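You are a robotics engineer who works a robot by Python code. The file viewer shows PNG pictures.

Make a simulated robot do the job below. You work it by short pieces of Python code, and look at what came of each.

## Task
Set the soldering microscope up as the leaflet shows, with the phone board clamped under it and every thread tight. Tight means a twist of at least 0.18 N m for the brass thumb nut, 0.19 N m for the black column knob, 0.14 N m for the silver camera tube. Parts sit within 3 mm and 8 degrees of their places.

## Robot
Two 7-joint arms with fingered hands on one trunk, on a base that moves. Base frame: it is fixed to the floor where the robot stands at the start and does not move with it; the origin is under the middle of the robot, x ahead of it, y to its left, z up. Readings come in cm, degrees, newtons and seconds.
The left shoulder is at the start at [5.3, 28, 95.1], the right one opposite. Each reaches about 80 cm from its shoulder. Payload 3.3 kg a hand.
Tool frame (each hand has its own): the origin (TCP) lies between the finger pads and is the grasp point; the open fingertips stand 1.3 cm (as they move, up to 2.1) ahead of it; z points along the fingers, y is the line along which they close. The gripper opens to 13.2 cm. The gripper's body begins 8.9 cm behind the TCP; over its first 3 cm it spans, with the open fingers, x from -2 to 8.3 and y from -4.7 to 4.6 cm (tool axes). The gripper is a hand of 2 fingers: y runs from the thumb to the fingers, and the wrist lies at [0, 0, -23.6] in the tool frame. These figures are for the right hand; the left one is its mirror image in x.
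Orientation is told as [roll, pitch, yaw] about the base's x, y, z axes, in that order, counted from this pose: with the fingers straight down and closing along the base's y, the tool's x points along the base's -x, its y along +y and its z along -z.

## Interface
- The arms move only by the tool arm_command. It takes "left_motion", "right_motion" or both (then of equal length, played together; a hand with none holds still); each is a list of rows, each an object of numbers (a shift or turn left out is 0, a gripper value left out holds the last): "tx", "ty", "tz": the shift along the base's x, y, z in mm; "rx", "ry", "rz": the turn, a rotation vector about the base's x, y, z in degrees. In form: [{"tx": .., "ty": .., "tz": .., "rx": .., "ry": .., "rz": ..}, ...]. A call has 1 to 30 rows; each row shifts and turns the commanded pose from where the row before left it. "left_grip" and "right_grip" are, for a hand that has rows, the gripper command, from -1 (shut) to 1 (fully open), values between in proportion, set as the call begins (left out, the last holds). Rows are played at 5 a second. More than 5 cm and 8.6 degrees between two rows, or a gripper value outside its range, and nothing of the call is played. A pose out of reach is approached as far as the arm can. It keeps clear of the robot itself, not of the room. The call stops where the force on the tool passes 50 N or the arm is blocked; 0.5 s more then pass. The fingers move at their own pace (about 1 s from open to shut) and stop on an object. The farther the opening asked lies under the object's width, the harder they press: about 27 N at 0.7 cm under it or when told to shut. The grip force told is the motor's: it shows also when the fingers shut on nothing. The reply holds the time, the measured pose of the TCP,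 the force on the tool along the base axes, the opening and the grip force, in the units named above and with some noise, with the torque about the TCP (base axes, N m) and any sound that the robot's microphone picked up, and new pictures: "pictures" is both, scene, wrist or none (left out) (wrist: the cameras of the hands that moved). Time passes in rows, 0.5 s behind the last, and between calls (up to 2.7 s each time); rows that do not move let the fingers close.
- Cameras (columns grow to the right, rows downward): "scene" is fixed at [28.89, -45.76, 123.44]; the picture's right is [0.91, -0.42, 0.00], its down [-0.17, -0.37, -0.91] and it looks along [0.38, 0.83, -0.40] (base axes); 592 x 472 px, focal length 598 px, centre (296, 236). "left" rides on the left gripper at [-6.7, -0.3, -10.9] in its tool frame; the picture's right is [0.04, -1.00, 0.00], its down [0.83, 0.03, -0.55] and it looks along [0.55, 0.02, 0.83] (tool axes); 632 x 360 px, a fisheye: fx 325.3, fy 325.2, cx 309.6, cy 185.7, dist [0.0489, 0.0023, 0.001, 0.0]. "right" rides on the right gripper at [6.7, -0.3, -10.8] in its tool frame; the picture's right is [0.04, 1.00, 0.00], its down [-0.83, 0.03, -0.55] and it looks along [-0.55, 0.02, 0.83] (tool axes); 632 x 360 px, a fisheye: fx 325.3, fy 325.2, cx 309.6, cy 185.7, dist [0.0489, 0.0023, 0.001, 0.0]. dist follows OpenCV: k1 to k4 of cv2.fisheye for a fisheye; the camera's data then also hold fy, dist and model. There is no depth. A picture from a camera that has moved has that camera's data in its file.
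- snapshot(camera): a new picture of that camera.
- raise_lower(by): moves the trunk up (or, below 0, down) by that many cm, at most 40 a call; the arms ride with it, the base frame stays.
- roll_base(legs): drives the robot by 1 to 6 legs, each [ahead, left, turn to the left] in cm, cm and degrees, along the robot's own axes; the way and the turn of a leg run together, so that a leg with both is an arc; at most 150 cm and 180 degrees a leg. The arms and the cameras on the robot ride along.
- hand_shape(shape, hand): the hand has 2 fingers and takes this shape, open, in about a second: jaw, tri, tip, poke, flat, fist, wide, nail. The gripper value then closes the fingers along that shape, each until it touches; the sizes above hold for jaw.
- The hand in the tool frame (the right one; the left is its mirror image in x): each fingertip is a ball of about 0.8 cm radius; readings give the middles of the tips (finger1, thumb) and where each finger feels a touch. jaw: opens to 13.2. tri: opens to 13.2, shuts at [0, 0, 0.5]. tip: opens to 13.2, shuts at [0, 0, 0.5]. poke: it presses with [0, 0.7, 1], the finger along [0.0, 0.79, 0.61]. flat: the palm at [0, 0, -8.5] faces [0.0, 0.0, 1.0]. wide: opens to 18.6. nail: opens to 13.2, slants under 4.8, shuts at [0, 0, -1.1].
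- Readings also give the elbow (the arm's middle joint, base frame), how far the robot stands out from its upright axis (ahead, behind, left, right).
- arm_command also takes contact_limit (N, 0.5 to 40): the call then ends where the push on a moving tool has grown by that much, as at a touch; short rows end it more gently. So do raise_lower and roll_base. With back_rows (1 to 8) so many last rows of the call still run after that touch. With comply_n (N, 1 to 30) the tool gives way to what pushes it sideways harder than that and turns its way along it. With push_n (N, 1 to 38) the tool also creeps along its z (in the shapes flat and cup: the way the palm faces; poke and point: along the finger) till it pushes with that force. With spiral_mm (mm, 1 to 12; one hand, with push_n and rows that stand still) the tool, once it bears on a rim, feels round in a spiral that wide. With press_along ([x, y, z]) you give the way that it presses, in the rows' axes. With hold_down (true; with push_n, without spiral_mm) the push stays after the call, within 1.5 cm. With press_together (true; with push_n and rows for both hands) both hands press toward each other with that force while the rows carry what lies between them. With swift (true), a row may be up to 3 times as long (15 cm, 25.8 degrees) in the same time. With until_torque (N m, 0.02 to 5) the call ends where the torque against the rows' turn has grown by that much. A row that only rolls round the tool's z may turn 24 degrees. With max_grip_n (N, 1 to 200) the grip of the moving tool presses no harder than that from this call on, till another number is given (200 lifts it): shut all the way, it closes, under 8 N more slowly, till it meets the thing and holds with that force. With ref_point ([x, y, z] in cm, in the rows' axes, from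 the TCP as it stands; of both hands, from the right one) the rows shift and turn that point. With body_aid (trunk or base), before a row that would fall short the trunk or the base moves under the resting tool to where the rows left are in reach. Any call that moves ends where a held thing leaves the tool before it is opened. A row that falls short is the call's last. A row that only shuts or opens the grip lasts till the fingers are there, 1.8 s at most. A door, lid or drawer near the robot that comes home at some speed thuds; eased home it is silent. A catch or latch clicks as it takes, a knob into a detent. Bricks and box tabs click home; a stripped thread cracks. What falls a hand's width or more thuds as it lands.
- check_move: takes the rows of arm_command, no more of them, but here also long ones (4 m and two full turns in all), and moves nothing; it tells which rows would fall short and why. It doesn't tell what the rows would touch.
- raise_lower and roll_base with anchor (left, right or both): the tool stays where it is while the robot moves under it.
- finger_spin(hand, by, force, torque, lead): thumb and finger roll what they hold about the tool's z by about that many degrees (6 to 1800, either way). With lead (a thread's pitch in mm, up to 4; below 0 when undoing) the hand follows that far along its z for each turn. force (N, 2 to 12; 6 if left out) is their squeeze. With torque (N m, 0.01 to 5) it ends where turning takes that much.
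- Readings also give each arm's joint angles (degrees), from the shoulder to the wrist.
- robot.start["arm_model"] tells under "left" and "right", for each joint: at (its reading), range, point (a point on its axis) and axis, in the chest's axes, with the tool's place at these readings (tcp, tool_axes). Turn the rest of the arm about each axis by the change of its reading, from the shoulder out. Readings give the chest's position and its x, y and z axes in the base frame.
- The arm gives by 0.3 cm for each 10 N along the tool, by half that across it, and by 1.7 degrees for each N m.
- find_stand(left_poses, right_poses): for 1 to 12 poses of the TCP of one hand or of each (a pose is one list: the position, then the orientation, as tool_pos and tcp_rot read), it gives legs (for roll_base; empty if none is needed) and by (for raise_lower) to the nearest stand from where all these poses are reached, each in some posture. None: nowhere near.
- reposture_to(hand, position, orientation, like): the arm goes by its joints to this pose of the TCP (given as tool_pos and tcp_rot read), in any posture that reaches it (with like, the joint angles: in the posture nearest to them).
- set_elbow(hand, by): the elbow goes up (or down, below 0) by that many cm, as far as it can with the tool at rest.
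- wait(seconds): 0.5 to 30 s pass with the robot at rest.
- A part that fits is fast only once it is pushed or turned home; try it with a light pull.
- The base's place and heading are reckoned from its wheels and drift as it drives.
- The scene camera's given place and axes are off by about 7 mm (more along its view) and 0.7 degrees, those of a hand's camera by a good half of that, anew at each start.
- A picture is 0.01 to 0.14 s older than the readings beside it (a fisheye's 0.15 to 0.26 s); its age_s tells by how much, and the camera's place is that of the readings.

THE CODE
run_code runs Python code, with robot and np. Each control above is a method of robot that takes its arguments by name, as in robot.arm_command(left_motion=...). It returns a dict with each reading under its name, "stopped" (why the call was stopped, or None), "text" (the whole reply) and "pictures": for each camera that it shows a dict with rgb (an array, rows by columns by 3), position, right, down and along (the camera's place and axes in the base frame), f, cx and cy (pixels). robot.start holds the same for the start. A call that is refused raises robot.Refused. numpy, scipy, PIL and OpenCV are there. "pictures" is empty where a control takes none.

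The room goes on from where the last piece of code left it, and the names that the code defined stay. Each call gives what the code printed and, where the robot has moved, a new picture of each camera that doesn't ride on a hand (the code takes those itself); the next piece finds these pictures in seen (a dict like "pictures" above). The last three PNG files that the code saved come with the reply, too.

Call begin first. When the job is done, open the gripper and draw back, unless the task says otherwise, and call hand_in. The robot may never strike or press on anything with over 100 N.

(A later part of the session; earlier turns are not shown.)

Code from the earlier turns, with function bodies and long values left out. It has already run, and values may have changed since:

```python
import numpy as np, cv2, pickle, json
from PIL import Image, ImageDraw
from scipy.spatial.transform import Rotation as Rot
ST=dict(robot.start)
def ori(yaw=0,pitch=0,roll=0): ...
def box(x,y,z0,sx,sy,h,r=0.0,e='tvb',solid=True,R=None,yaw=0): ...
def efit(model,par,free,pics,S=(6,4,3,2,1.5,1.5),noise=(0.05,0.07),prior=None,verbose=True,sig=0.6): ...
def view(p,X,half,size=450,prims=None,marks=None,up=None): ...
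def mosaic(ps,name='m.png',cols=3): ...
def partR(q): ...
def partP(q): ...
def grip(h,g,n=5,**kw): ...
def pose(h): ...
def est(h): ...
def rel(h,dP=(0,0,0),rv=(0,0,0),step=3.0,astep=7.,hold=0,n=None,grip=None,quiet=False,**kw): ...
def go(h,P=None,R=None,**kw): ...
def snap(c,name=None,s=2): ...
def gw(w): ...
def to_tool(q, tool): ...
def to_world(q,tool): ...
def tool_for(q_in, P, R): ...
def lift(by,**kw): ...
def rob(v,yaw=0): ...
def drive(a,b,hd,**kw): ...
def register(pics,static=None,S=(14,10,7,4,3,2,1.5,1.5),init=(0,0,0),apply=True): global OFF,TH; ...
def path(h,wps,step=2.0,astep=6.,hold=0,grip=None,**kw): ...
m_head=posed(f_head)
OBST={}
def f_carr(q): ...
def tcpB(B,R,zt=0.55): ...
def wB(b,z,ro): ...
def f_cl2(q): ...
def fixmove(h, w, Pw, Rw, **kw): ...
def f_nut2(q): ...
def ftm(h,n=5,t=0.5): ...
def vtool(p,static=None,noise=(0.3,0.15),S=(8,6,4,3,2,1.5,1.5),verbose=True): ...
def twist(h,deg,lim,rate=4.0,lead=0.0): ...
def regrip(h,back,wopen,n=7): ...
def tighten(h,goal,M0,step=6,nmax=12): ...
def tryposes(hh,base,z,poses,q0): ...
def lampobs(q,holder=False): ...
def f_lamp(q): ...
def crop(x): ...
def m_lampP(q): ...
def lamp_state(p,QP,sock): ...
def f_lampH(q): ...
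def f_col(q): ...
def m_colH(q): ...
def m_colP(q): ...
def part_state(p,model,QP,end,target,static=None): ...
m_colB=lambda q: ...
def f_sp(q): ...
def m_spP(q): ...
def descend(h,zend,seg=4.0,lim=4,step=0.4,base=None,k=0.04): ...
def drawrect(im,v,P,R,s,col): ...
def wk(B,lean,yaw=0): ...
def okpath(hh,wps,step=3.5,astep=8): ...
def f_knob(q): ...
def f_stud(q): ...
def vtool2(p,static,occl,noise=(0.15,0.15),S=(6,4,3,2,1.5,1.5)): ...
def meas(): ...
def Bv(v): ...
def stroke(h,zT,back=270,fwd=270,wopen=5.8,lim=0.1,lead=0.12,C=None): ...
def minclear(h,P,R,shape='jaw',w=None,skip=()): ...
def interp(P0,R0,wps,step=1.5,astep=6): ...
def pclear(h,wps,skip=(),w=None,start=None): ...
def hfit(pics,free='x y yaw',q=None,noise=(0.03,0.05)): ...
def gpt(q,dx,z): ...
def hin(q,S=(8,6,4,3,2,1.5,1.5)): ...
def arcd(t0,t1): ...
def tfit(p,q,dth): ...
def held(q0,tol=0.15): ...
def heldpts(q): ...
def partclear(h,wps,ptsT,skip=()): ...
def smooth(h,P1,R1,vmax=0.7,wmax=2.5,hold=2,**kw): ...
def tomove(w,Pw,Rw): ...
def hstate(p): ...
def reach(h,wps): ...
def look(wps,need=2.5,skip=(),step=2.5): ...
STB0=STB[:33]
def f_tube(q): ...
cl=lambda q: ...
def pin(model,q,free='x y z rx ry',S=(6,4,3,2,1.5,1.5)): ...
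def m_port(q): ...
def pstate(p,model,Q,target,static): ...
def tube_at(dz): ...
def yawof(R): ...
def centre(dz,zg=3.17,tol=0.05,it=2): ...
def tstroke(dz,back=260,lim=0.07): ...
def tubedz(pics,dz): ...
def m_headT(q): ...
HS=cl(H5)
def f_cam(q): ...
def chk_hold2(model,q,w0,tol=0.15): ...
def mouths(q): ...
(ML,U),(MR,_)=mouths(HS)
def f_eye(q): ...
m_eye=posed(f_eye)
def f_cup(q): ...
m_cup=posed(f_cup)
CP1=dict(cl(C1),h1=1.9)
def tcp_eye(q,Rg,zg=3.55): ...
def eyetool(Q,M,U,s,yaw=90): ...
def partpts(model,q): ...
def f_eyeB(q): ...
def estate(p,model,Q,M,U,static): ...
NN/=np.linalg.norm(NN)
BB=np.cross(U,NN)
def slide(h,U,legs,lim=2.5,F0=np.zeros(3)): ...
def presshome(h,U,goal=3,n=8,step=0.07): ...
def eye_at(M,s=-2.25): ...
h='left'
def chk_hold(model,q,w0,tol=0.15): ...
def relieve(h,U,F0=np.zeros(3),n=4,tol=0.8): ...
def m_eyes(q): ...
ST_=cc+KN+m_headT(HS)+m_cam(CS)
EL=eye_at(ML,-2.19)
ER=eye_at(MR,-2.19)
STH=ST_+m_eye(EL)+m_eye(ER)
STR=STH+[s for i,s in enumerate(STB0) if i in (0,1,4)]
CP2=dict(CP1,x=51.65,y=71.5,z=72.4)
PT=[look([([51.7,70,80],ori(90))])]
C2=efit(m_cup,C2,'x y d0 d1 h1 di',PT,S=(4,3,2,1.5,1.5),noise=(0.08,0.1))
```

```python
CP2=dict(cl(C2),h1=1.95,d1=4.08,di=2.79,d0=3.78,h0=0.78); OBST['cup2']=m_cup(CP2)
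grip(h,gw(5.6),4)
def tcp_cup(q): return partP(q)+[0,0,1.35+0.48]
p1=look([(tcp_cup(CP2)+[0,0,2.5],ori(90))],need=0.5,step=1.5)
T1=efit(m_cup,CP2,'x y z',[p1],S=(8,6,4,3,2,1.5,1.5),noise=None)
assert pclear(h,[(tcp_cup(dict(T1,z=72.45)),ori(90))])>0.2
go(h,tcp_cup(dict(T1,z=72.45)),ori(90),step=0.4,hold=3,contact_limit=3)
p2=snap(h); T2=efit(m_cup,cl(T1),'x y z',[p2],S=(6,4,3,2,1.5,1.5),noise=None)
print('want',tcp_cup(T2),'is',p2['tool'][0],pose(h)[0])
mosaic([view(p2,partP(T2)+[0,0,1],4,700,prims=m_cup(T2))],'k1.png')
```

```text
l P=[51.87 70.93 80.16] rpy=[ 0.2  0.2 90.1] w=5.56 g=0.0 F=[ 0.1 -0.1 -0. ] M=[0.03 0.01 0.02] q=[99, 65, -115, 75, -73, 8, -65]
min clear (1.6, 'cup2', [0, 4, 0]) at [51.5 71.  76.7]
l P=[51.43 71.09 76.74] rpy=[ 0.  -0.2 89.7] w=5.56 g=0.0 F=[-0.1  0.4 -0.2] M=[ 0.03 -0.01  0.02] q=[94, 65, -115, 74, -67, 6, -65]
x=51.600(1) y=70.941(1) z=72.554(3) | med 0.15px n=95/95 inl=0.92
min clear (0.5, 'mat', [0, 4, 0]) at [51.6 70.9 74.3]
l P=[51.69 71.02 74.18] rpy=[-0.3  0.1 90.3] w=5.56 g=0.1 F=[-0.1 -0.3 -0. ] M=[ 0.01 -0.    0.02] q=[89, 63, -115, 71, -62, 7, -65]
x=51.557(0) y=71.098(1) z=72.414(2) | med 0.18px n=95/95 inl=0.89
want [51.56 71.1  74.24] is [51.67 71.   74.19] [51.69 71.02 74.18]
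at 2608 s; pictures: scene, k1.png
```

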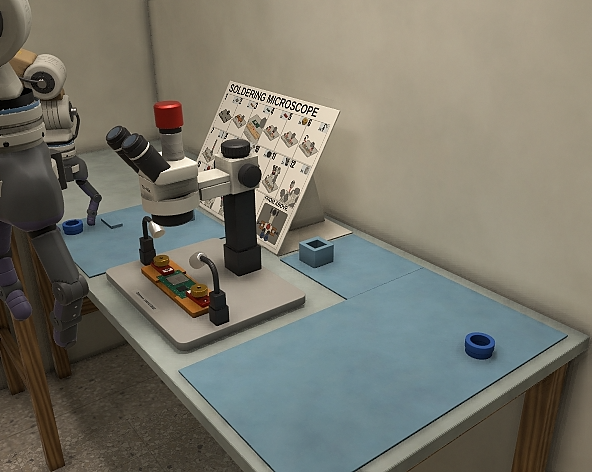

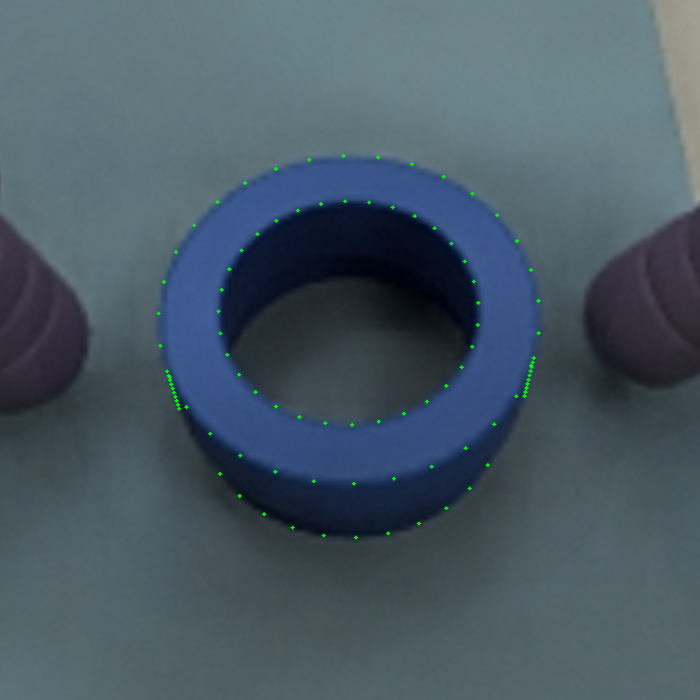

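```python
rel(h,[-0.12,0.08,0.04],n=1,hold=2)
p2=snap(h); T2=efit(m_cup,cl(T2),'x y z',[p2],S=(6,4,3,2,1.5,1.5),noise=None); print('want',tcp_cup(T2),'is',p2['tool'][0])
QU0=to_tool(cl(T2),p2['tool']); print(partP(QU0))
assert abs(QU0['y'])<0.15 and abs(QU0['x'])<0.1 and abs(QU0['z']-1.83)<0.17
grip(h,gw(4.5),3); grip(h,-1,8,max_grip_n=5)
QU,p=pin(m_cup,QU0,'x y z'); QU=cl(QU); W0=ST[h+'_gripper_width']; Q5,_=pin(m_cup,QU)
rel(h,[0,0,0.8],n=4,hold=2); _,p=chk_hold(m_cup,QU,W0); Q5,_=pin(m_cup,QU)
rel(h,[0,0,1.5],n=4,hold=2); _,p=chk_hold(m_cup,QU,W0); Q5,_=pin(m_cup,QU)
mosaic([view(p,est(h)[0]+[0,0,-0.7],4,700,prims=m_cup(to_world(Q5,p['tool'])))],'k1.png')
```

```text
l P=[51.59 70.91 74.22] rpy=[-0.3  0.1 90.3] w=5.56 g=0.0 F=[-0.3 -0.  -0.2] M=[-0.01  0.   -0.03] q=[89, 63, -115, 72, -63, 7, -65]
x=51.577(0) y=70.996(1) z=72.448(2) | med 0.17px n=93/95 inl=0.97
want [51.58 71.   74.28] is [51.51 70.98 74.22]
[-0.02 -0.06  1.77]
l P=[51.6  70.9  74.22] rpy=[-0.3  0.1 90.3] w=4.57 g=0.0 F=[-0.4 -0.1 -0.3] M=[-0.   -0.02 -0.02] q=[89, 63, -115, 72, -63, 7, -65]
l P=[51.6  70.9  74.23] rpy=[-0.3  0.1 90.3] w=3.65 g=4.8 F=[0.1 0.1 0.3] M=[ 0.01 -0.   -0.01] q=[89, 63, -115, 72, -63, 7, -65] | left_touch: [[-0.02, 1.99, 0.47], [0.02, -2.12, 0.48]]
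x=-0.017(1) y=-0.021(0) z=1.815(2) | med 0.21px n=88/89 inl=0.95
  world [51.58 70.97 72.42] rx,ry,yaw [0.   0.03 0.02]
x=-0.026(2) y=-0.006(1) z=1.805(2) rx=0.143(36) ry=0.456(48) | med 0.21px n=89/89 inl=0.94
  world [51.56 70.98 72.43] rx,ry,yaw [0.15 0.48 0.01]
l P=[51.47 70.93 74.94] rpy=[-0.3  0.1 90.3] w=3.65 g=5.3 F=[ 0.1 -0.2  0.4] M=[-0.03 -0.02  0.01] q=[90, 64, -115, 73, -64, 6, -65] | left_touch: [[-0.16, 1.9, 0.49], [-0.01, -2.09, 0.56]]
x=-0.026(1) y=-0.023(0) z=1.809(2) | med 0.24px n=86/89 inl=0.92
  world [51.53 70.98 73.22] rx,ry,yaw [-0.01  0.02  0.04]
x=-0.042(2) y=-0.007(1) z=1.794(2) rx=0.268(33) ry=0.674(46) | med 0.17px n=89/90 inl=0.90
  world [51.49 71.   73.25] rx,ry,yaw [0.24 0.7  0.04]
l P=[51.43 70.97 76.58] rpy=[-0.3  0.1 90.3] w=3.65 g=4.9 F=[-0.   0.  -0.1] M=[ 0.05 -0.   -0.02] q=[93, 65, -114, 74, -67, 6, -65] | left_touch: [[-0.08, 2.07, 0.47], [0.03, -2.11, 0.55]]
x=-0.028(1) y=-0.022(0) z=1.804(2) | med 0.22px n=89/89 inl=0.90
  world [51.5  70.99 74.77] rx,ry,yaw [-0.02  0.02  0.03]
x=-0.051(2) y=-0.005(1) z=1.791(2) rx=0.735(36) ry=0.733(42) | med 0.16px n=91/91 inl=0.91
  world [51.48 71.02 74.8 ] rx,ry,yaw [0.71 0.75 0.02]
at 2614 s; pictures: scene, k1.png
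```

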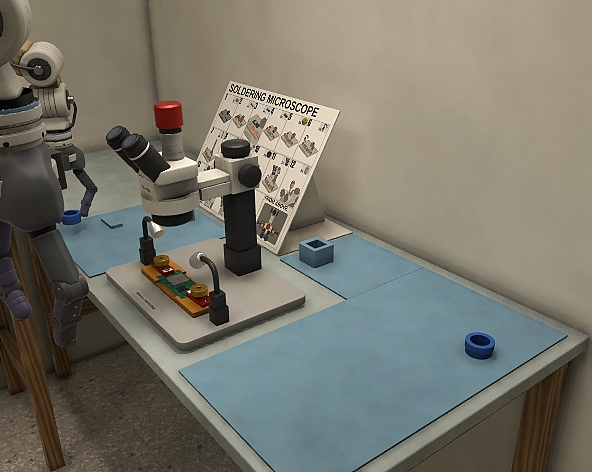

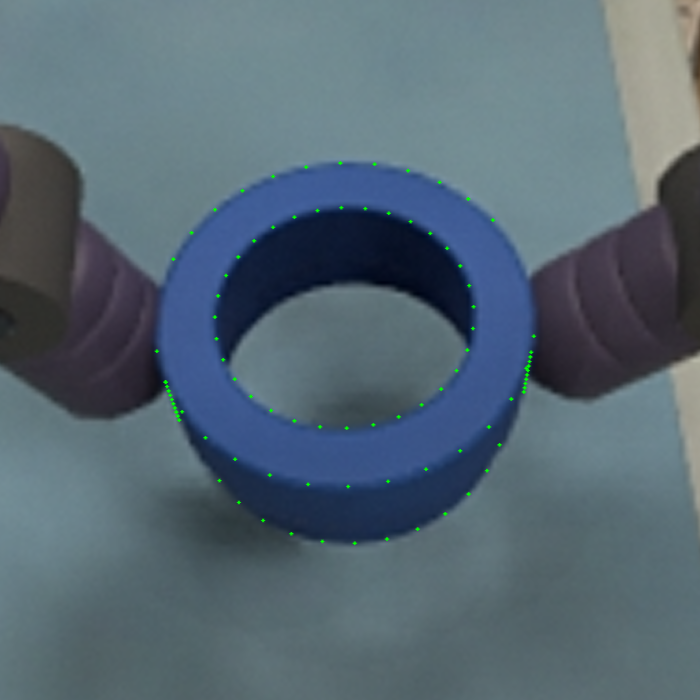

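```python
OBST.pop('cup2',None)
smooth(h,[54,66,83],ori(90),vmax=0.9); _,p=chk_hold(m_cup,QU,W0)
assert reach(h,[([55,55,90],ori(90))])
smooth(h,[55,55,90],ori(90),vmax=1.0); _,p=chk_hold(m_cup,QU,W0)
lift(16,contact_limit=15); _,p=chk_hold(m_cup,QU,W0)
def minrot(a,b):
    c=np.cross(a,b); s=np.linalg.norm(c); return Rot.from_rotvec(c/s*np.arctan2(s,a@b)).as_matrix()
def cuptool(Q,E,s,Rt0):
    Rw=Rt0@partR(Q); Rw=minrot(Rw[:,2],U)@Rw
    return tool_for(Q,E+U*s,Rw)
ETL=ML+U*2.87; ETR=MR+U*2.87
Pp,Rp=cuptool(QU,ETL,2.5,ori(90)); print(Pp,Rp.round(2))
half=Rot.from_rotvec(0.5*Rot.from_matrix(Rp@ori(90).T).as_rotvec()).as_matrix()@ori(90)
wps=[([51,45,107],half),(Pp+[0,3,1],Rp),(Pp,Rp),cuptool(QU,ETL,-0.63,ori(90))]
assert reach(h,wps); pclear(h,wps); assert partclear(h,wps[:3],partpts(m_cup,QU))>1.5
for P_,R_ in wps[:3]:
    smooth(h,P_,R_,vmax=0.9,wmax=2.5,hold=3); _,p=chk_hold(m_cup,QU,W0)
Q5,p=pin(m_cup,QU); w,pp=estate(p,m_cup,cl(Q5),ETL,U,STR); w,pp=estate(p,m_cup,QU,ETL,U,STR)
mosaic([view(pp,ETL+U*1,6,900,prims=STR+m_cup(w))],'k1.png')
```

```text
l P=[54.03 66.02 83.05] rpy=[ 0.3 -0.2 89.8] w=3.56 g=4.8 F=[-0.5 -0.   0.2] M=[-0.03 -0.   -0.02] q=[105, 57, -119, 76, -75, 11, -58] | left_touch: [[-0.01, 2.04, 0.68], [-0.03, -1.95, 0.57]]
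x=-0.027(1) y=0.048(0) z=1.826(2) | med 0.18px n=90/90 inl=0.88
  world [53.96 66.03 81.19] rx,ry,yaw [ 0.18  0.44 -0.33]
l P=[55.1  54.9  90.09] rpy=[ 0.2 -0.2 89.8] w=3.56 g=5.5 F=[-0.1 -0.3  0.5] M=[ 0.   -0.03  0.01] q=[118, 42, -126, 83, -75, 21, -38] | left_touch: [[-0.1, 2.19, 0.54], [0.07, -1.96, 0.54]]
x=-0.024(1) y=0.047(0) z=1.836(2) | med 0.20px n=85/90 inl=0.91
  world [55.01 54.99 88.21] rx,ry,yaw [ 0.19  0.39 -0.34]
l P=[ 55.09  54.91 105.92] rpy=[ 0.3 -0.2 89.8] w=3.59 g=5.2 F=[-0.4  0.7 -0.2] M=[-0.01 -0.01 -0.01] q=[109, 43, -112, 77, -84, 15, -44] | left_touch: [[-0.06, 2.04, 0.49], [0.03, -2.08, 0.64]]
r P=[ 28.25  -4.   112.73] rpy=[ 0.3 -0.2 15.5] w=4.8 g=0.1 F=[ 0.7 -1.  -0.5] M=[-0.   -0.01  0.01] q=[120, 37, -101, 122, -84, 24, 54]
chest [  3.01  27.31 131.63] [-59.9, 16.2]
x=-0.021(1) y=-0.028(0) z=1.827(2) | med 0.18px n=90/90 inl=0.89
  world [ 55.12  54.94 104.12] rx,ry,yaw [ 0.3   0.59 -0.42]
[ 47.8   35.14 104.75] [[ 0.   -0.81  0.59]
 [-1.    0.    0.  ]
 [-0.   -0.59 -0.81]]
min clear (0.4, 'eyeL', [0, -3, 0]) at [ 49.6  35.2 102.2]
part clear (2.5, 'eyeL', array([ 47.8,  35.1, 104.7]))
l P=[ 51.03  45.07 106.95] rpy=[-18.1  -0.1  90. ] w=3.59 g=5.3 F=[0.4 0.  0.1] M=[-0.   -0.01  0.02] q=[119, 37, -119, 116, -71, -3, 0] | left_touch: [[-0.1, 1.98, 0.5], [0.02, -2.11, 0.6]]
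x=-0.027(1) y=-0.033(0) z=1.825(2) | med 0.20px n=90/90 inl=0.86
  world [ 51.61  45.05 105.28] rx,ry,yaw [  0.21 -17.71  -0.2 ]
l P=[ 47.72  38.41 105.86] rpy=[-36.    0.1  90.2] w=3.52 g=4.7 F=[ 0.1 -0.  -0.2] M=[ 0.01 -0.01 -0.04] q=[119, 11, -126, 131, -72, -25, 42] | left_touch: [[-0.14, 2.04, 0.62], [0.11, -2.01, 0.5]]
x=-0.018(1) y=0.040(0) z=1.857(2) | med 0.26px n=87/90 inl=0.86
  world [ 48.81  38.29 104.25] rx,ry,yaw [  0.3  -35.61  -0.  ]
l P=[ 47.65  35.16 104.65] rpy=[-36.1  -0.4  90. ] w=3.52 g=5.0 F=[ 0.3 -0.5 -0.5] M=[-0.03  0.01 -0.01] q=[117, 5, -125, 125, -73, -23, 42] | left_touch: [[-0.21, 2.13, 0.58], [0.07, -2.01, 0.41]]
x=-0.014(1) y=0.037(0) z=1.864(2) | med 0.30px n=88/90 inl=0.88
  world [ 48.78  35.17 103.19] rx,ry,yaw [  0.44 -35.64  -0.13]
x=-0.033(2) y=0.037(1) z=1.861(2) rx=0.886(38) ry=0.073(47) | med 0.22px n=89/90 inl=0.88
  world [ 48.75  35.19 103.19] rx,ry,yaw [  1.53 -35.59   0.49]
 | med 0.41px n=445/548 inl=0.68
vis-read [0.1  0.16 0.1 ] | along 2.55  n -0.07  b 0.18 | tilt n -0.3 b -0.9
 | med 0.43px n=451/552 inl=0.68
vis-read [0.11 0.16 0.1 ] | along 2.59  n -0.01  b 0.16 | tilt n -0.4 b -0.1
at 2644 s; pictures: scene, k1.png
```

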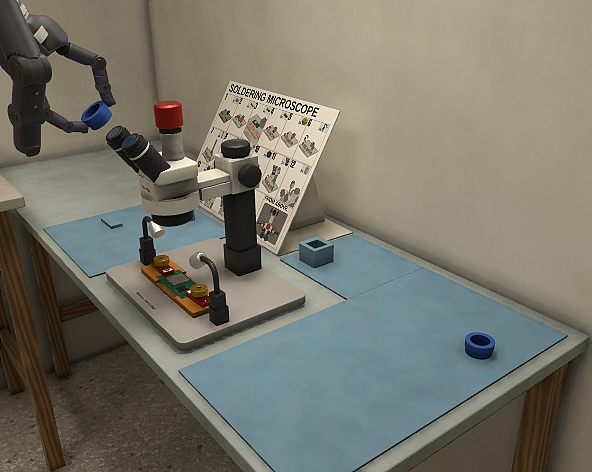

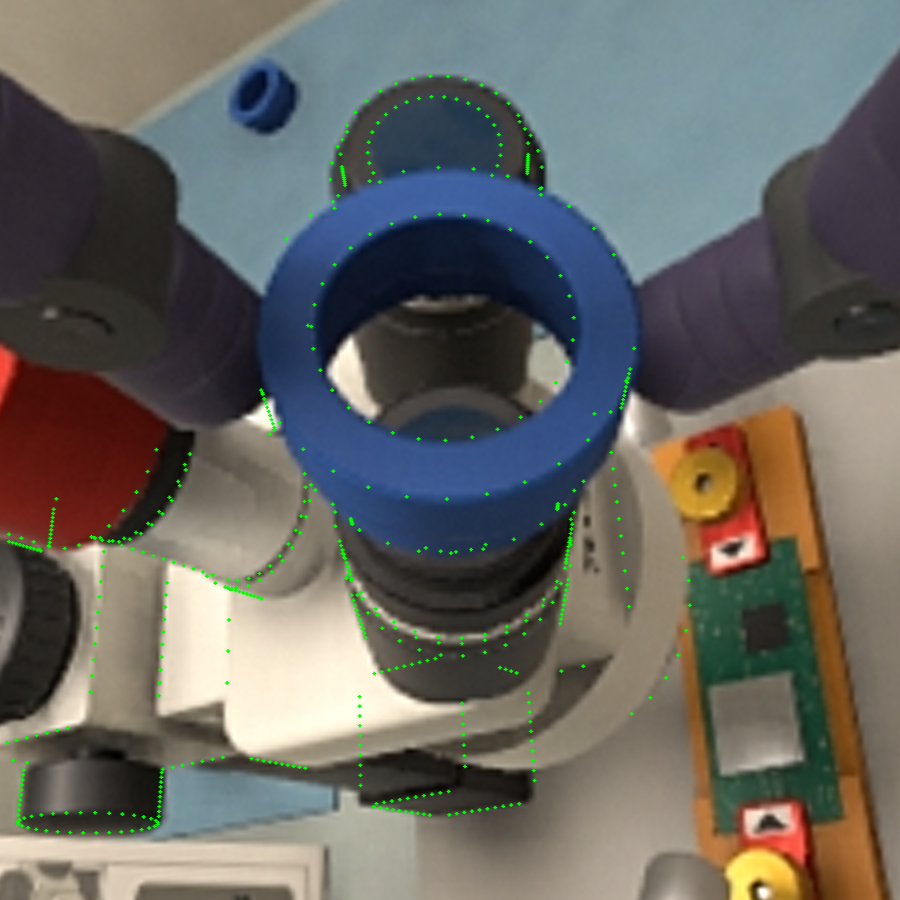

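```python
Q3,p=pin(m_cup,QU,'x y z'); QU=cl(Q3); w,pp=estate(p,m_cup,QU,ETL,U,STR); d=partP(w)-ETL
rel(h,-(d-U*0.4),step=0.3,hold=3)
Q3,p=pin(m_cup,QU,'x y z'); QU=cl(Q3); Q5,_=pin(m_cup,QU); w,pp=estate(p,m_cup,QU,ETL,U,STR); d=partP(w)-ETL
mosaic([view(pp,ETL+U*0.5,4,700,prims=STR+m_cup(w))],'k1.png')
sc=snap('scene'); Image.fromarray(sc['rgb'][90:190,75:175]).resize((900,900),Image.BICUBIC).save('k0.png')
```

```text
x=-0.012(1) y=0.038(0) z=1.870(2) | med 0.29px n=88/90 inl=0.89
  world [ 48.74  35.16 103.18] rx,ry,yaw [  0.44 -35.69  -0.15]
 | med 0.42px n=449/544 inl=0.68
vis-read [0.11 0.16 0.1 ] | along 2.54  n -0.06  b 0.16 | tilt n -0.3 b -0.1
l P=[ 48.93  34.94 103.15] rpy=[-36.   -0.3  89.9] w=3.52 g=4.8 F=[ 0.2 -0.   0.1] M=[0.03 0.02 0.05] q=[114, 6, -126, 121, -71, -26, 38] | left_touch: [[-0.22, 2.13, 0.6], [0.05, -1.94, 0.53]]
x=-0.024(1) y=0.038(0) z=1.849(2) | med 0.26px n=86/90 inl=0.85
  world [ 50.    35.   101.57] rx,ry,yaw [  0.39 -35.69  -0.21]
x=-0.048(2) y=0.043(1) z=1.841(2) rx=0.850(36) ry=0.235(48) | med 0.24px n=88/90 inl=0.88
  world [ 49.99  35.01 101.59] rx,ry,yaw [  1.42 -35.45   0.38]
 | med 0.41px n=466/538 inl=0.70
vis-read [0.06 0.09 0.06] | along 0.54  n 0.03  b -0.11 | tilt n -0.3 b -0.2
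at 2646 s; pictures: scene, k1.png, k0.png
```

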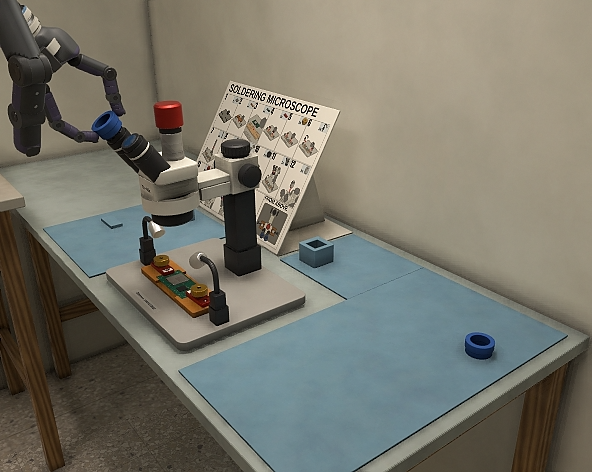

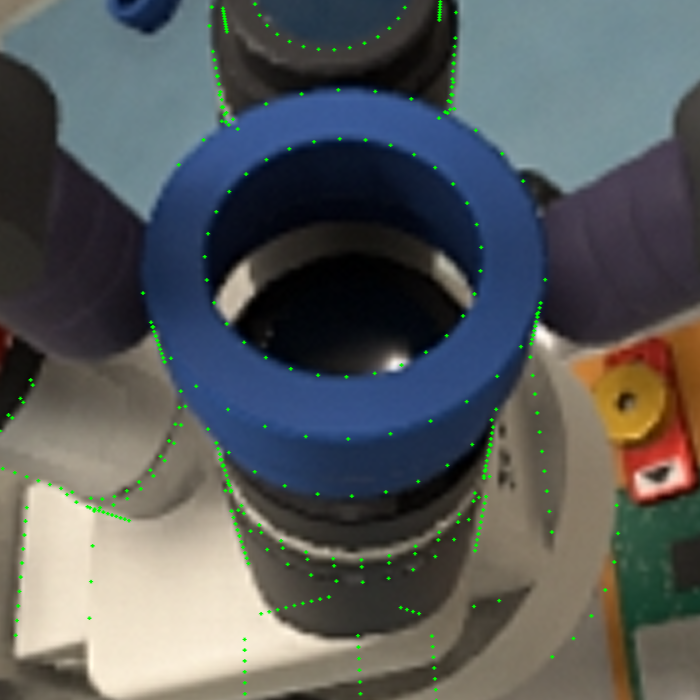

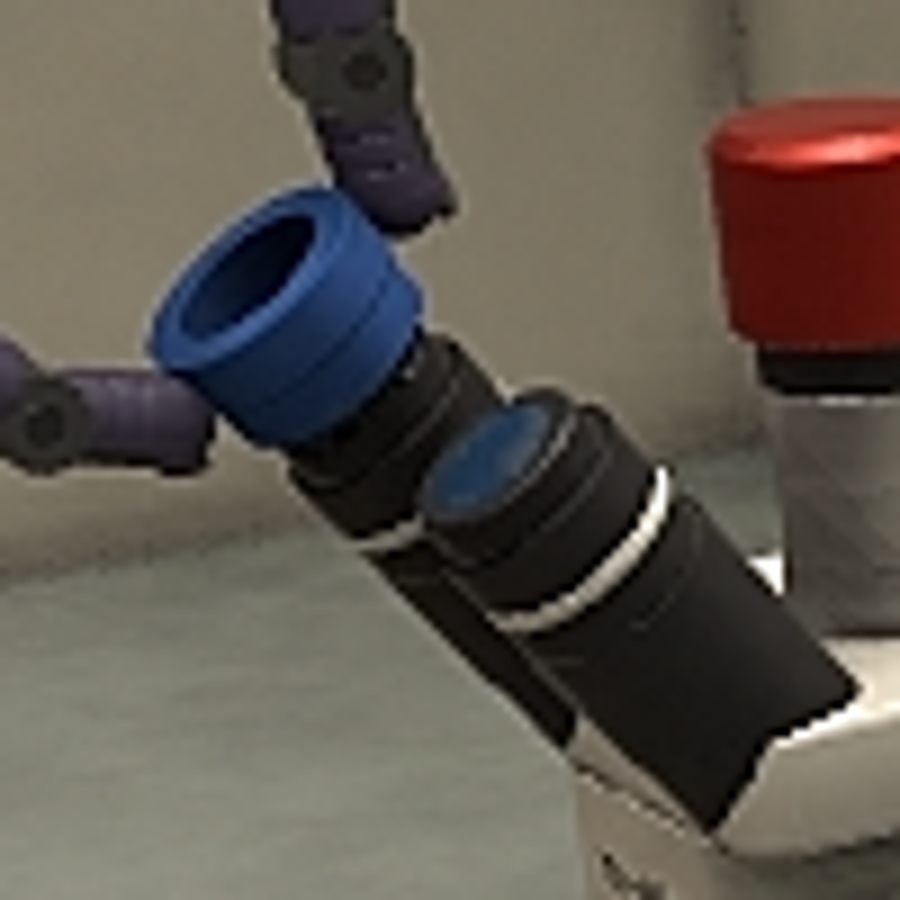

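```python
rel(h,BB*0.1-NN*0.03-U*0.25,n=2,hold=2)
Q3,p=pin(m_cup,QU,'x y z'); w,pp=estate(p,m_cup,cl(Q3),ETL,U,STR); d=partP(w)-ETL; e=-(d-U*(d@U))
if np.abs(e).max()>0.06: rel(h,e*0.8,n=1,hold=2)
st=slide(h,U,[0.5,0.45],lim=2)
Q5,p=pin(m_cup,QU); w,pp=estate(p,m_cup,cl(Q5),ETL,U,STR)
mosaic([view(pp,ETL+U*0.5,4,700,prims=STR+m_cup(w))],'k1.png')
sc=snap('scene'); Image.fromarray(sc['rgb'][90:190,75:175]).resize((900,900),Image.BICUBIC).save('k0.png')
```

```text
l P=[ 49.18  35.   102.87] rpy=[-36.   -0.3  89.9] w=3.52 g=4.9 F=[-0.3 -0.2 -0. ] M=[0.   0.01 0.04] q=[113, 6, -127, 121, -71, -26, 37] | left_touch: [[-0.11, 2.07, 0.55], [0.15, -1.97, 0.49]]
x=-0.030(1) y=0.040(0) z=1.843(2) | med 0.24px n=88/90 inl=0.82
  world [ 50.17  35.07 101.37] rx,ry,yaw [  0.37 -35.69  -0.25]
 | med 0.48px n=467/545 inl=0.66
vis-read [-0.04  0.22  0.08] | along 0.25  n -0.01  b 0.08 | tilt n -0.2 b -0.1
l P=[ 49.12  34.82 102.94] rpy=[-36.   -0.3  89.9] w=3.52 g=5.1 F=[-0.5 -0.8  0. ] M=[0.   0.02 0.  ] q=[113, 6, -127, 120, -71, -26, 37] | left_touch: [[-0.11, 2.09, 0.61], [0.07, -1.96, 0.54]]
[ 49.56  34.82 102.43] Faxial -0.1 side [-0.2 -0.2 -0.1] 
[ 49.67  34.81 102.17] Faxial 1.8 side [-1.1  0.1 -0.8] stop
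x=-0.057(2) y=0.036(1) z=1.778(2) rx=0.840(38) ry=0.980(47) | med 0.25px n=90/91 inl=0.87
  world [ 50.63  34.93 100.69] rx,ry,yaw [  1.37 -34.71   0.31]
 | med 0.46px n=486/547 inl=0.66
vis-read [0.04 0.08 0.05] | along -0.59  n -0.02  b -0.10 | tilt n 0.6 b -1.1
at 2654 s; pictures: scene, k1.png, k0.png
```

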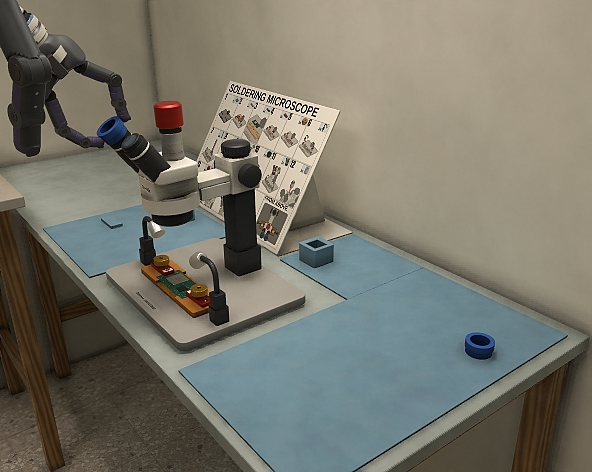

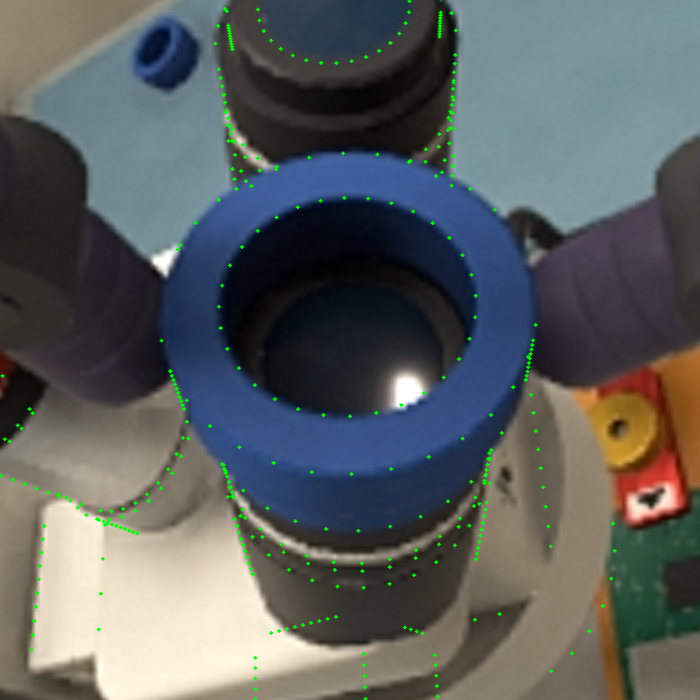

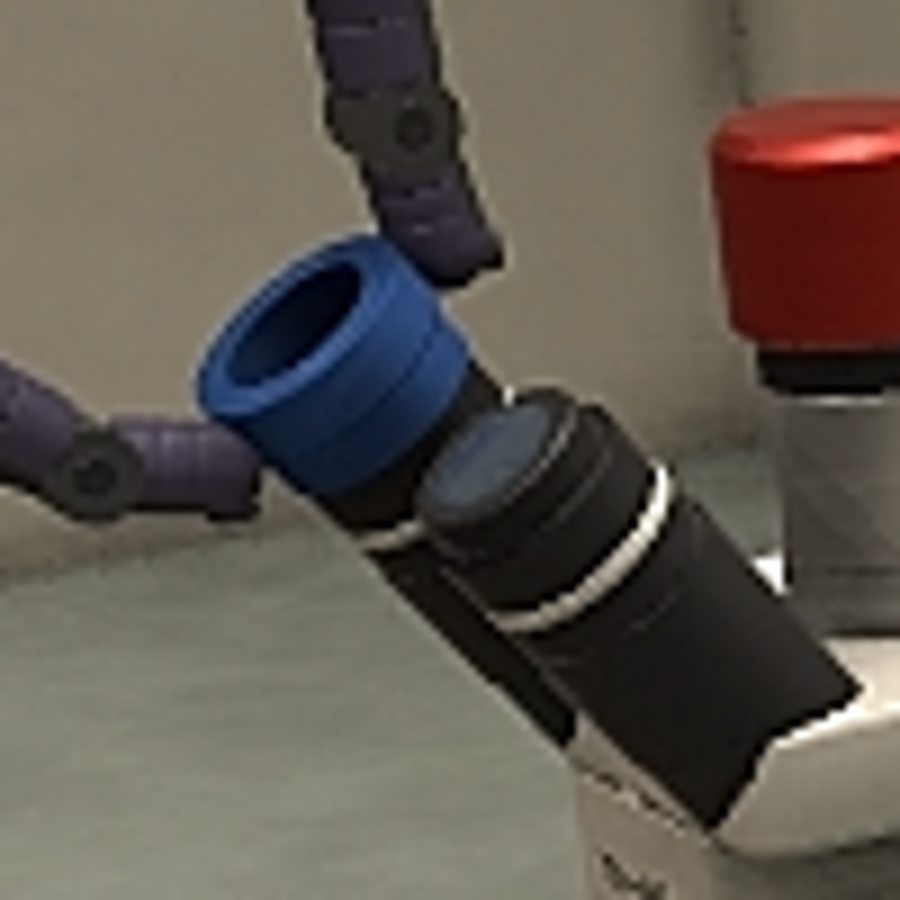

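```python
print(presshome(h,U,goal=3,n=5,step=0.06))
Q5,p=pin(m_cup,QU); w,pp=estate(p,m_cup,cl(Q5),ETL,U,STR)
rel(h,U*0.06,n=1)
grip(h,gw(5.4),5)
def cup_at(E,s=-0.63):
    R=m_head(HS)[5]['R']; P=E+U*s; return dict(CP2,x=P[0],y=P[1],z=P[2],R0=R,rx=0,ry=0,yaw=0)
CLq=cup_at(ETL); OBST['cupL']=m_cup(CLq)
P,R=est(h); wps=[(P+U*4.5,R)]; pclear(h,wps)
path(h,wps,step=0.6,hold=2,contact_limit=3)
PE=[snap(h)]
PE.append(look([([48,42,108],R),([51,44,108],ori(90))],need=1.5))
PE.append(look([([51,46,102],ori(90,0,-38))]))
def cupfit(pics,E,static):
    def mdl(q):
        c=cup_at(E+NN*q['n']+BB*q['b'],q['s']); c=dict(c,R0=Rot.from_rotvec(np.radians(NN*q['tb']+BB*q['tn'])).as_matrix()@c['R0']); return static+m_cup(c)
    o=efit(mdl,dict(n=0,b=0,s=-0.63,tb=0,tn=0),'n b s tb tn',pics,S=(8,6,4,3,2,1.5,1.5),noise=(0.25,0.25)); return o,mdl(o)
o,pr=cupfit(PE,ETL,STH)
mosaic([view(p,ETL,4.5,500) for p in o['_pics']],'k1.png')
```

```text
[ 49.62  34.82 102.16] Faxial 0.5 side [-0.3 -0.1 -0.2]
[ 49.56  34.93 102.13] Faxial 3.0 side [-0.3 -0.3 -0.2]
True
x=-0.046(2) y=0.016(1) z=1.743(2) rx=0.770(37) ry=0.545(46) | med 0.22px n=89/91 inl=0.85
  world [ 50.62  34.95 100.7 ] rx,ry,yaw [  1.3  -35.15   0.24]
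 | med 0.43px n=475/552 inl=0.71
vis-read [0.05 0.21 0.06] | along -0.57  n -0.01  b 0.01 | tilt n 0.3 b -0.8
l P=[ 49.55  34.93 102.14] rpy=[-36.   -0.4  89.8] w=3.6 g=5.0 F=[-1.8 -0.3  0.6] M=[ 0.   -0.03  0.03] q=[112, 6, -127, 119, -70, -27, 35] | left_touch: [[-0.14, 1.96, 0.45], [0.01, -1.94, 0.5]]
l P=[ 49.52  34.93 102.12] rpy=[-36.   -0.4  89.8] w=5.38 g=0.0 F=[-0.4 -0.1  0.2] M=[0.01 0.01 0.  ] q=[112, 6, -127, 119, -70, -27, 36]
min clear (0.8, 'cupL', [0, -4, 0]) at [ 48.7  34.9 103.4]
l P=[ 46.92  34.91 105.71] rpy=[-36.   -0.4  89.8] w=5.38 g=0.1 F=[ 0.1 -0.1 -0.2] M=[0.01 0.03 0.  ] q=[120, 3, -125, 127, -72, -21, 44]
min clear (3.4, 'cupL', [0, 4, 0]) at [ 47.1  36.1 106.1]
l P=[ 51.21  44.08 108.02] rpy=[ 0.1  0.  90.2] w=5.38 g=0.1 F=[-0.1  0.1 -0.3] M=[-0.   -0.01 -0.03] q=[121, 28, -127, 92, -68, 26, -15]
min clear (7.4, 'cupL', [0, 4, 0]) at [ 51.1  44.9 105.4]
l P=[ 51.05  45.91 102.09] rpy=[-0.  37.9 90. ] w=5.38 g=0.1 F=[ 0.1 -0.  -0.1] M=[0.01 0.02 0.02] q=[103, 62, -121, 95, -40, 28, -34]
n=0.000(1) b=-0.002(1) s=-0.613(1) tb=0.228(25) tn=-0.514(26) | med 0.37px n=1578/1647 inl=0.73
at 2667 s; pictures: scene, k1.png
```

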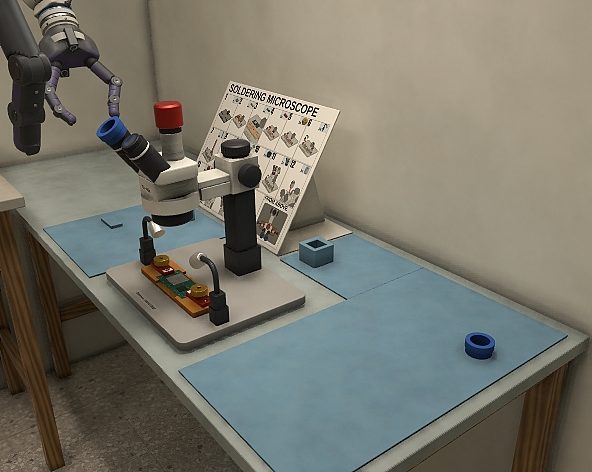

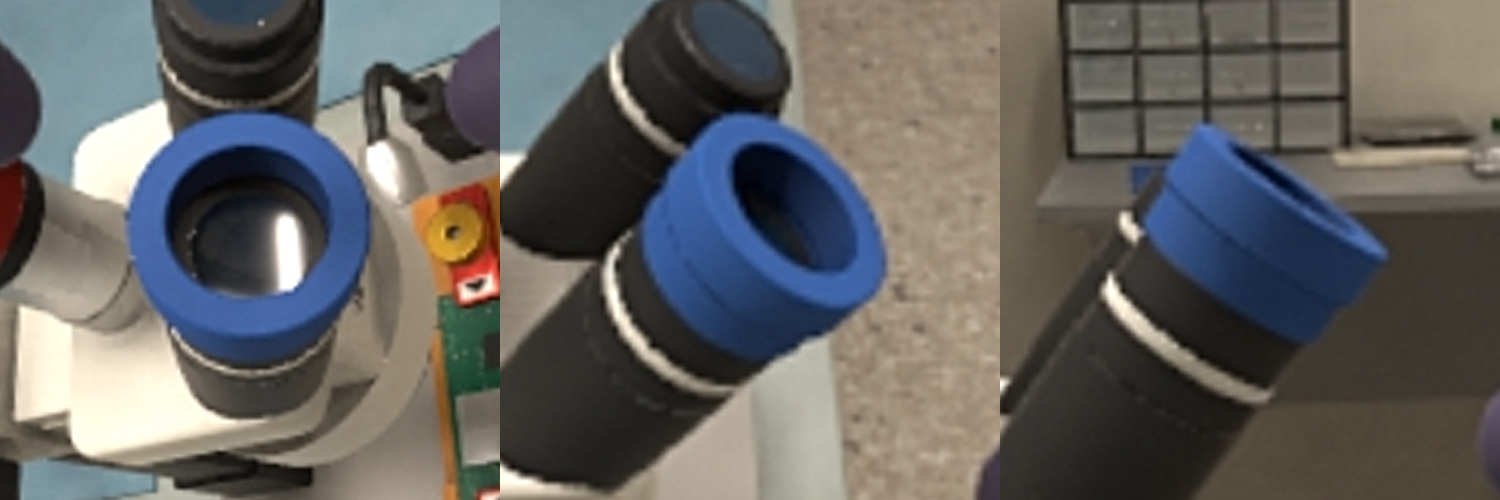

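```python
STH=STH+m_cup(CLq); STR=STH+[s for i,s in enumerate(STB0) if i in (0,1,4)]
P_,R_=rob([32,23,113],150)
look([([50,47,108],ori(90,0,-15)),(P_,R_)])
drive(2.5,27,35); 
drive(22,20,35)
h='right'
grip(h,gw(5.6),4)
PS=[look([([60,21,109],ori(80))]),look([([66,16,104],ori(100))])]
q,st_=register(PS,static=STR,S=(18,14,10,7,4,3,2,1.5,1.5))
look([([78,0,101],ori(90))])
lift(-12)
PT=[look([([83.7,-8,80],ori(90))])]
PT.append(look([([83.7,-8.7,80],ori(20))]))
PT.append(look([([83.7,-8.7,78],ori(90))]))
C1=efit(m_cup,dict(CP2,x=83.7,y=-8.73),'x y',PT,S=(14,10,8,6,4,3),noise=(0.05,0.1))
C1=efit(m_cup,C1,'x y z',PT,S=(4,3,2,1.5,1.5),noise=(0.05,0.1))
mosaic([view(p,[C1['x'],C1['y'],73.3],3.2,400,prims=m_cup(C1)) for p in C1['_pics']],'k0.png')
```

```text
min clear (8.1, 'cupL', [0, 4, 0]) at [ 50.8  46.2 103.2]
l P=[ 39.15  41.81 113.  ] rpy=[  0.2  -0.1 135.8] w=5.38 g=0.0 F=[-0.3 -0.3 -0.1] M=[0.01 0.01 0.02] q=[132, 32, -115, 124, -69, 28, 59]
l P=[ 14.99  64.91 113.02] rpy=[   0.1   -0.1 -174.2] w=5.38 g=0.0 F=[-0.2 -0.3  0.3] M=[-0.01 -0.04  0.01] q=[132, 32, -115, 124, -69, 28, 59]
r P=[ 43.08  27.04 112.85] rpy=[ 0.2 -0.2 65.5] w=4.8 g=0.0 F=[-0.6  0.1 -0.4] M=[0.   0.02 0.  ] q=[121, 37, -101, 121, -84, 24, 54]
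base [ 2.49 27.54 35.7 ] [37.3, 29.9, 48.3, 49.5]
l P=[ 34.65  57.4  112.95] rpy=[   0.2   -0.2 -174.8] w=5.38 g=0.1 F=[0.7 0.3 0.2] M=[0.06 0.03 0.01] q=[132, 32, -116, 124, -69, 28, 59]
r P=[ 62.54  19.3  112.95] rpy=[ 0.3 -0.2 65. ] w=4.8 g=0.0 F=[ 0.6 -0.2 -0.5] M=[ 0.01 -0.   -0.01] q=[121, 37, -101, 121, -84, 24, 54]
base [21.57 19.99 35.4 ] [37.4, 29.6, 48.1, 49.6]
r P=[ 62.44  19.33 112.88] rpy=[ 0.2 -0.2 65.1] w=5.51 g=0.1 F=[-0.   0.   0.1] M=[-0.02  0.01 -0.01] q=[121, 37, -101, 121, -84, 24, 54]
min clear (8.6, 'red', [0, 4, 0]) at [ 60.  21. 109.]
r P=[ 59.93  21.11 108.88] rpy=[-0.1 -0.1 79.8] w=5.54 g=0.1 F=[-0.1 -0.1 -0.1] M=[-0.04 -0.    0.  ] q=[123, 30, -112, 125, -70, 19, 49]
min clear (9.1, 'red', [0, 4, 0]) at [ 60.8  20.3 108.2]
r P=[ 65.95  15.91 103.9 ] rpy=[  0.1  -0.1 100.2] w=5.54 g=0.2 F=[ 0.1  0.2 -0.4] M=[0.01 0.01 0.01] q=[119, 41, -123, 121, -68, 11, 11]
x=-0.333(4) y=0.131(4) z=0.000(2) yaw=0.422(7) | med 0.38px n=845/1013 inl=0.71
TH 14.120097325377134 OFF [-0.35  0.44  0.  ] base [21.77 20.14 35.08]
min clear (14.6, 'carrier', [0, -4, 0]) at [ 67.   14.6 103.7]
r P=[ 78.08  -0.06 101.09] rpy=[-0.2  0.3 90.2] w=5.54 g=0.1 F=[ 0.  -0.3  0.3] M=[-0.01 -0.03  0.03] q=[122, 64, -134, 98, -73, 10, -25]
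l P=[ 35.06  57.27 101.08] rpy=[   0.1   -0.1 -175.1] w=5.38 g=0.1 F=[-0.7  0.4  0.4] M=[-0.01  0.    0.  ] q=[122, 35, -99, 124, -84, 26, 58]
r P=[77.99  0.24 89.08] rpy=[-0.3  0.2 90.2] w=5.54 g=0.0 F=[ 0.9  0.6 -0.5] M=[ 0.01  0.02 -0.02] q=[106, 69, -109, 98, -84, 4, -28]
chest [ 22.64  20.57 119.52] [-47.7, 28.4]
min clear (4.6, 'cup1', [0, 4, 0]) at [83.7 -8.  80. ]
r P=[83.61 -8.02 79.87] rpy=[ 0.3 -0.2 89.8] w=5.54 g=0.1 F=[ 0.8 -0.  -0.1] M=[-0.01 -0.01  0.02] q=[93, 67, -118, 68, -65, 11, -52]
min clear (4.5, 'cup1', [0, -4, 0]) at [83.7 -8.1 80. ]
r P=[83.71 -8.93 79.99] rpy=[ 0.2  0.3 19.7] w=5.54 g=0.1 F=[-0.2 -0.3 -0.4] M=[ 0.03  0.02 -0.02] q=[84, 68, -104, 65, -70, 6, 13]
min clear (2.7, 'cup1', [0, 4, 0]) at [83.7 -8.7 78. ]
r P=[83.93 -8.65 77.87] rpy=[ 0.1 -0.1 90.2] w=5.54 g=0.1 F=[ 0.4 -0.1  0. ] M=[ 0.03  0.   -0.02] q=[89, 66, -119, 65, -61, 11, -53]
x=83.653(3) y=-8.873(3) | med 0.19px n=279/279 inl=0.95
x=83.653(3) y=-8.886(3) z=72.463(4) | med 0.19px n=279/279 inl=0.98
at 2693 s; pictures: scene, k0.png
```

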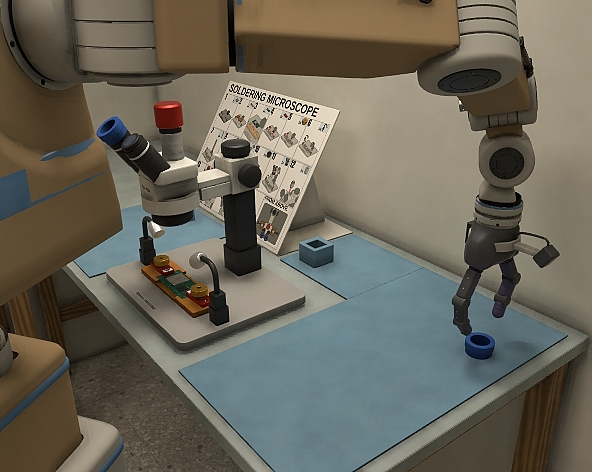

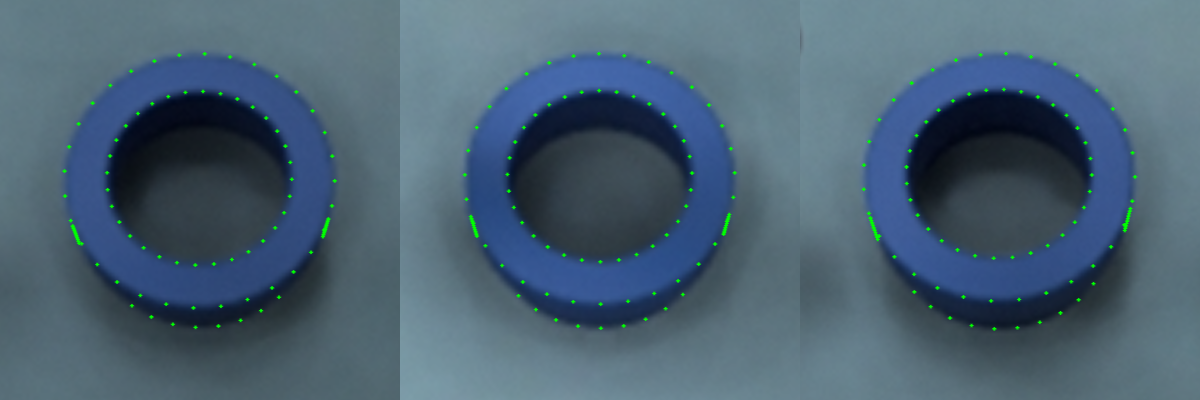

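```python
CP1=cl(C1); OBST['cup1']=m_cup(CP1)
assert pclear(h,[(tcp_cup(CP1),ori(90))])>0.2
go(h,tcp_cup(CP1),ori(90),step=0.4,hold=3,contact_limit=3)
for i in range(3):
    p2=snap(h); T2=efit(m_cup,CP1,'x y z',[p2],S=(6,4,3,2,1.5,1.5),noise=None); e=tcp_cup(T2)-p2['tool'][0]; print('err',e.round(2))
    if abs(e[0])<0.1 and abs(e[1])<0.06 and abs(e[2])<0.12: break
    rel(h,e*0.8,n=1,hold=2)
p2=snap(h); T2=efit(m_cup,CP1,'x y z',[p2],S=(6,4,3,2,1.5,1.5),noise=None)
QU0=to_tool(cl(T2),p2['tool']); print(partP(QU0))
assert abs(QU0['y'])<0.15 and abs(QU0['x'])<0.1 and abs(QU0['z']-1.83)<0.17
grip(h,gw(4.5),3); grip(h,-1,8,max_grip_n=5)
QU,p=pin(m_cup,QU0,'x y z'); QU=cl(QU); W0=ST[h+'_gripper_width']; Q5,_=pin(m_cup,QU)
rel(h,[0,0,0.8],n=4,hold=2); _,p=chk_hold(m_cup,QU,W0); Q5,_=pin(m_cup,QU)
rel(h,[0,0,1.5],n=4,hold=2); _,p=chk_hold(m_cup,QU,W0); Q5,_=pin(m_cup,QU)
mosaic([view(p,est(h)[0]+[0,0,-0.7],4,700,prims=m_cup(to_world(Q5,p['tool'])))],'k1.png')
```

```text
min clear (0.5, 'mat', [0, 4, 0]) at [83.7 -8.9 74.3]
r P=[83.66 -8.87 74.35] rpy=[ 0.1 -0.1 90.1] w=5.54 g=0.0 F=[-0.2  0.5 -0.4] M=[ 0.02 -0.01  0.  ] q=[82, 63, -119, 61, -54, 13, -52]
x=83.599(0) y=-8.922(1) z=72.519(2) | med 0.14px n=96/96 inl=0.97
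err [-0.15 -0.03  0.  ]
r P=[83.64 -8.94 74.38] rpy=[ 0.   0.  90.1] w=5.54 g=0.1 F=[ 0.   0.4 -0.4] M=[-0.01  0.    0.02] q=[82, 64, -118, 62, -54, 13, -52]
x=83.615(0) y=-8.844(1) z=72.475(2) | med 0.12px n=96/96 inl=0.97
err [-0.08  0.09 -0.04]
r P=[83.47 -8.91 74.29] rpy=[ 0.   0.  90.1] w=5.54 g=0.0 F=[-0.1  0.1  0.1] M=[-0.02  0.01 -0.02] q=[82, 64, -118, 62, -54, 12, -52]
x=83.574(0) y=-8.936(1) z=72.414(2) | med 0.15px n=95/95 inl=0.97
err [ 0.04  0.   -0.03]
x=83.575(0) y=-8.935(1) z=72.413(2) | med 0.14px n=95/95 inl=0.98
[-0.   -0.04  1.86]
r P=[83.47 -8.91 74.29] rpy=[ 0.   0.  90.1] w=4.36 g=0.1 F=[-0.  -0.1  0.1] M=[-0.01  0.03  0.02] q=[82, 64, -118, 62, -54, 12, -52]
r P=[83.47 -8.91 74.29] rpy=[ 0.   0.  90.1] w=3.57 g=4.8 F=[0.1 0.  0. ] M=[-0.01 -0.02  0.  ] q=[82, 64, -118, 62, -54, 12, -52] | right_touch: [[-0.04, 2.1, 0.44], [-0.04, -1.94, 0.53]]
x=-0.045(1) y=0.164(0) z=1.828(2) | med 0.18px n=85/90 inl=0.89
  world [83.35 -8.87 72.46] rx,ry,yaw [ 0.01  0.04 -0.  ]
x=-0.038(2) y=0.161(2) z=1.823(3) rx=-0.257(39) ry=-0.149(51) | med 0.19px n=87/90 inl=0.85
  world [83.36 -8.89 72.46] rx,ry,yaw [-0.25 -0.12 -0.  ]
r P=[83.43 -8.79 75.01] rpy=[ 0.   0.  90.1] w=3.57 g=4.4 F=[-0.1  0.2 -0. ] M=[ 0.   -0.03 -0.02] q=[83, 65, -118, 63, -56, 12, -52] | right_touch: [[0.04, 2.06, 0.41], [-0.04, -1.98, 0.49]]
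x=-0.040(1) y=0.166(0) z=1.820(2) | med 0.20px n=87/90 inl=0.91
  world [83.32 -8.82 73.25] rx,ry,yaw [ 0.02  0.04 -0.  ]
x=-0.027(2) y=0.168(1) z=1.814(2) rx=-0.414(37) ry=0.089(48) | med 0.13px n=86/90 inl=0.87
  world [83.32 -8.81 73.26] rx,ry,yaw [-0.38  0.12 -0.01]
r P=[83.47 -8.86 76.64] rpy=[-0.  -0.1 90.1] w=3.57 g=5.0 F=[-0.4 -0.3  0.1] M=[-0.01 -0.04 -0.02] q=[86, 66, -118, 65, -59, 11, -53] | right_touch: [[-0.02, 2.11, 0.6], [-0.02, -1.94, 0.55]]
x=-0.044(1) y=0.167(0) z=1.825(2) | med 0.15px n=90/90 inl=0.93
  world [83.35 -8.82 74.78] rx,ry,yaw [ 0.07  0.02 -0.01]
x=-0.034(2) y=0.162(1) z=1.821(2) rx=-0.314(34) ry=-0.144(42) | med 0.17px n=89/90 inl=0.93
  world [83.38 -8.84 74.79] rx,ry,yaw [-0.23 -0.13 -0.02]
at 2703 s; pictures: scene, k1.png
```

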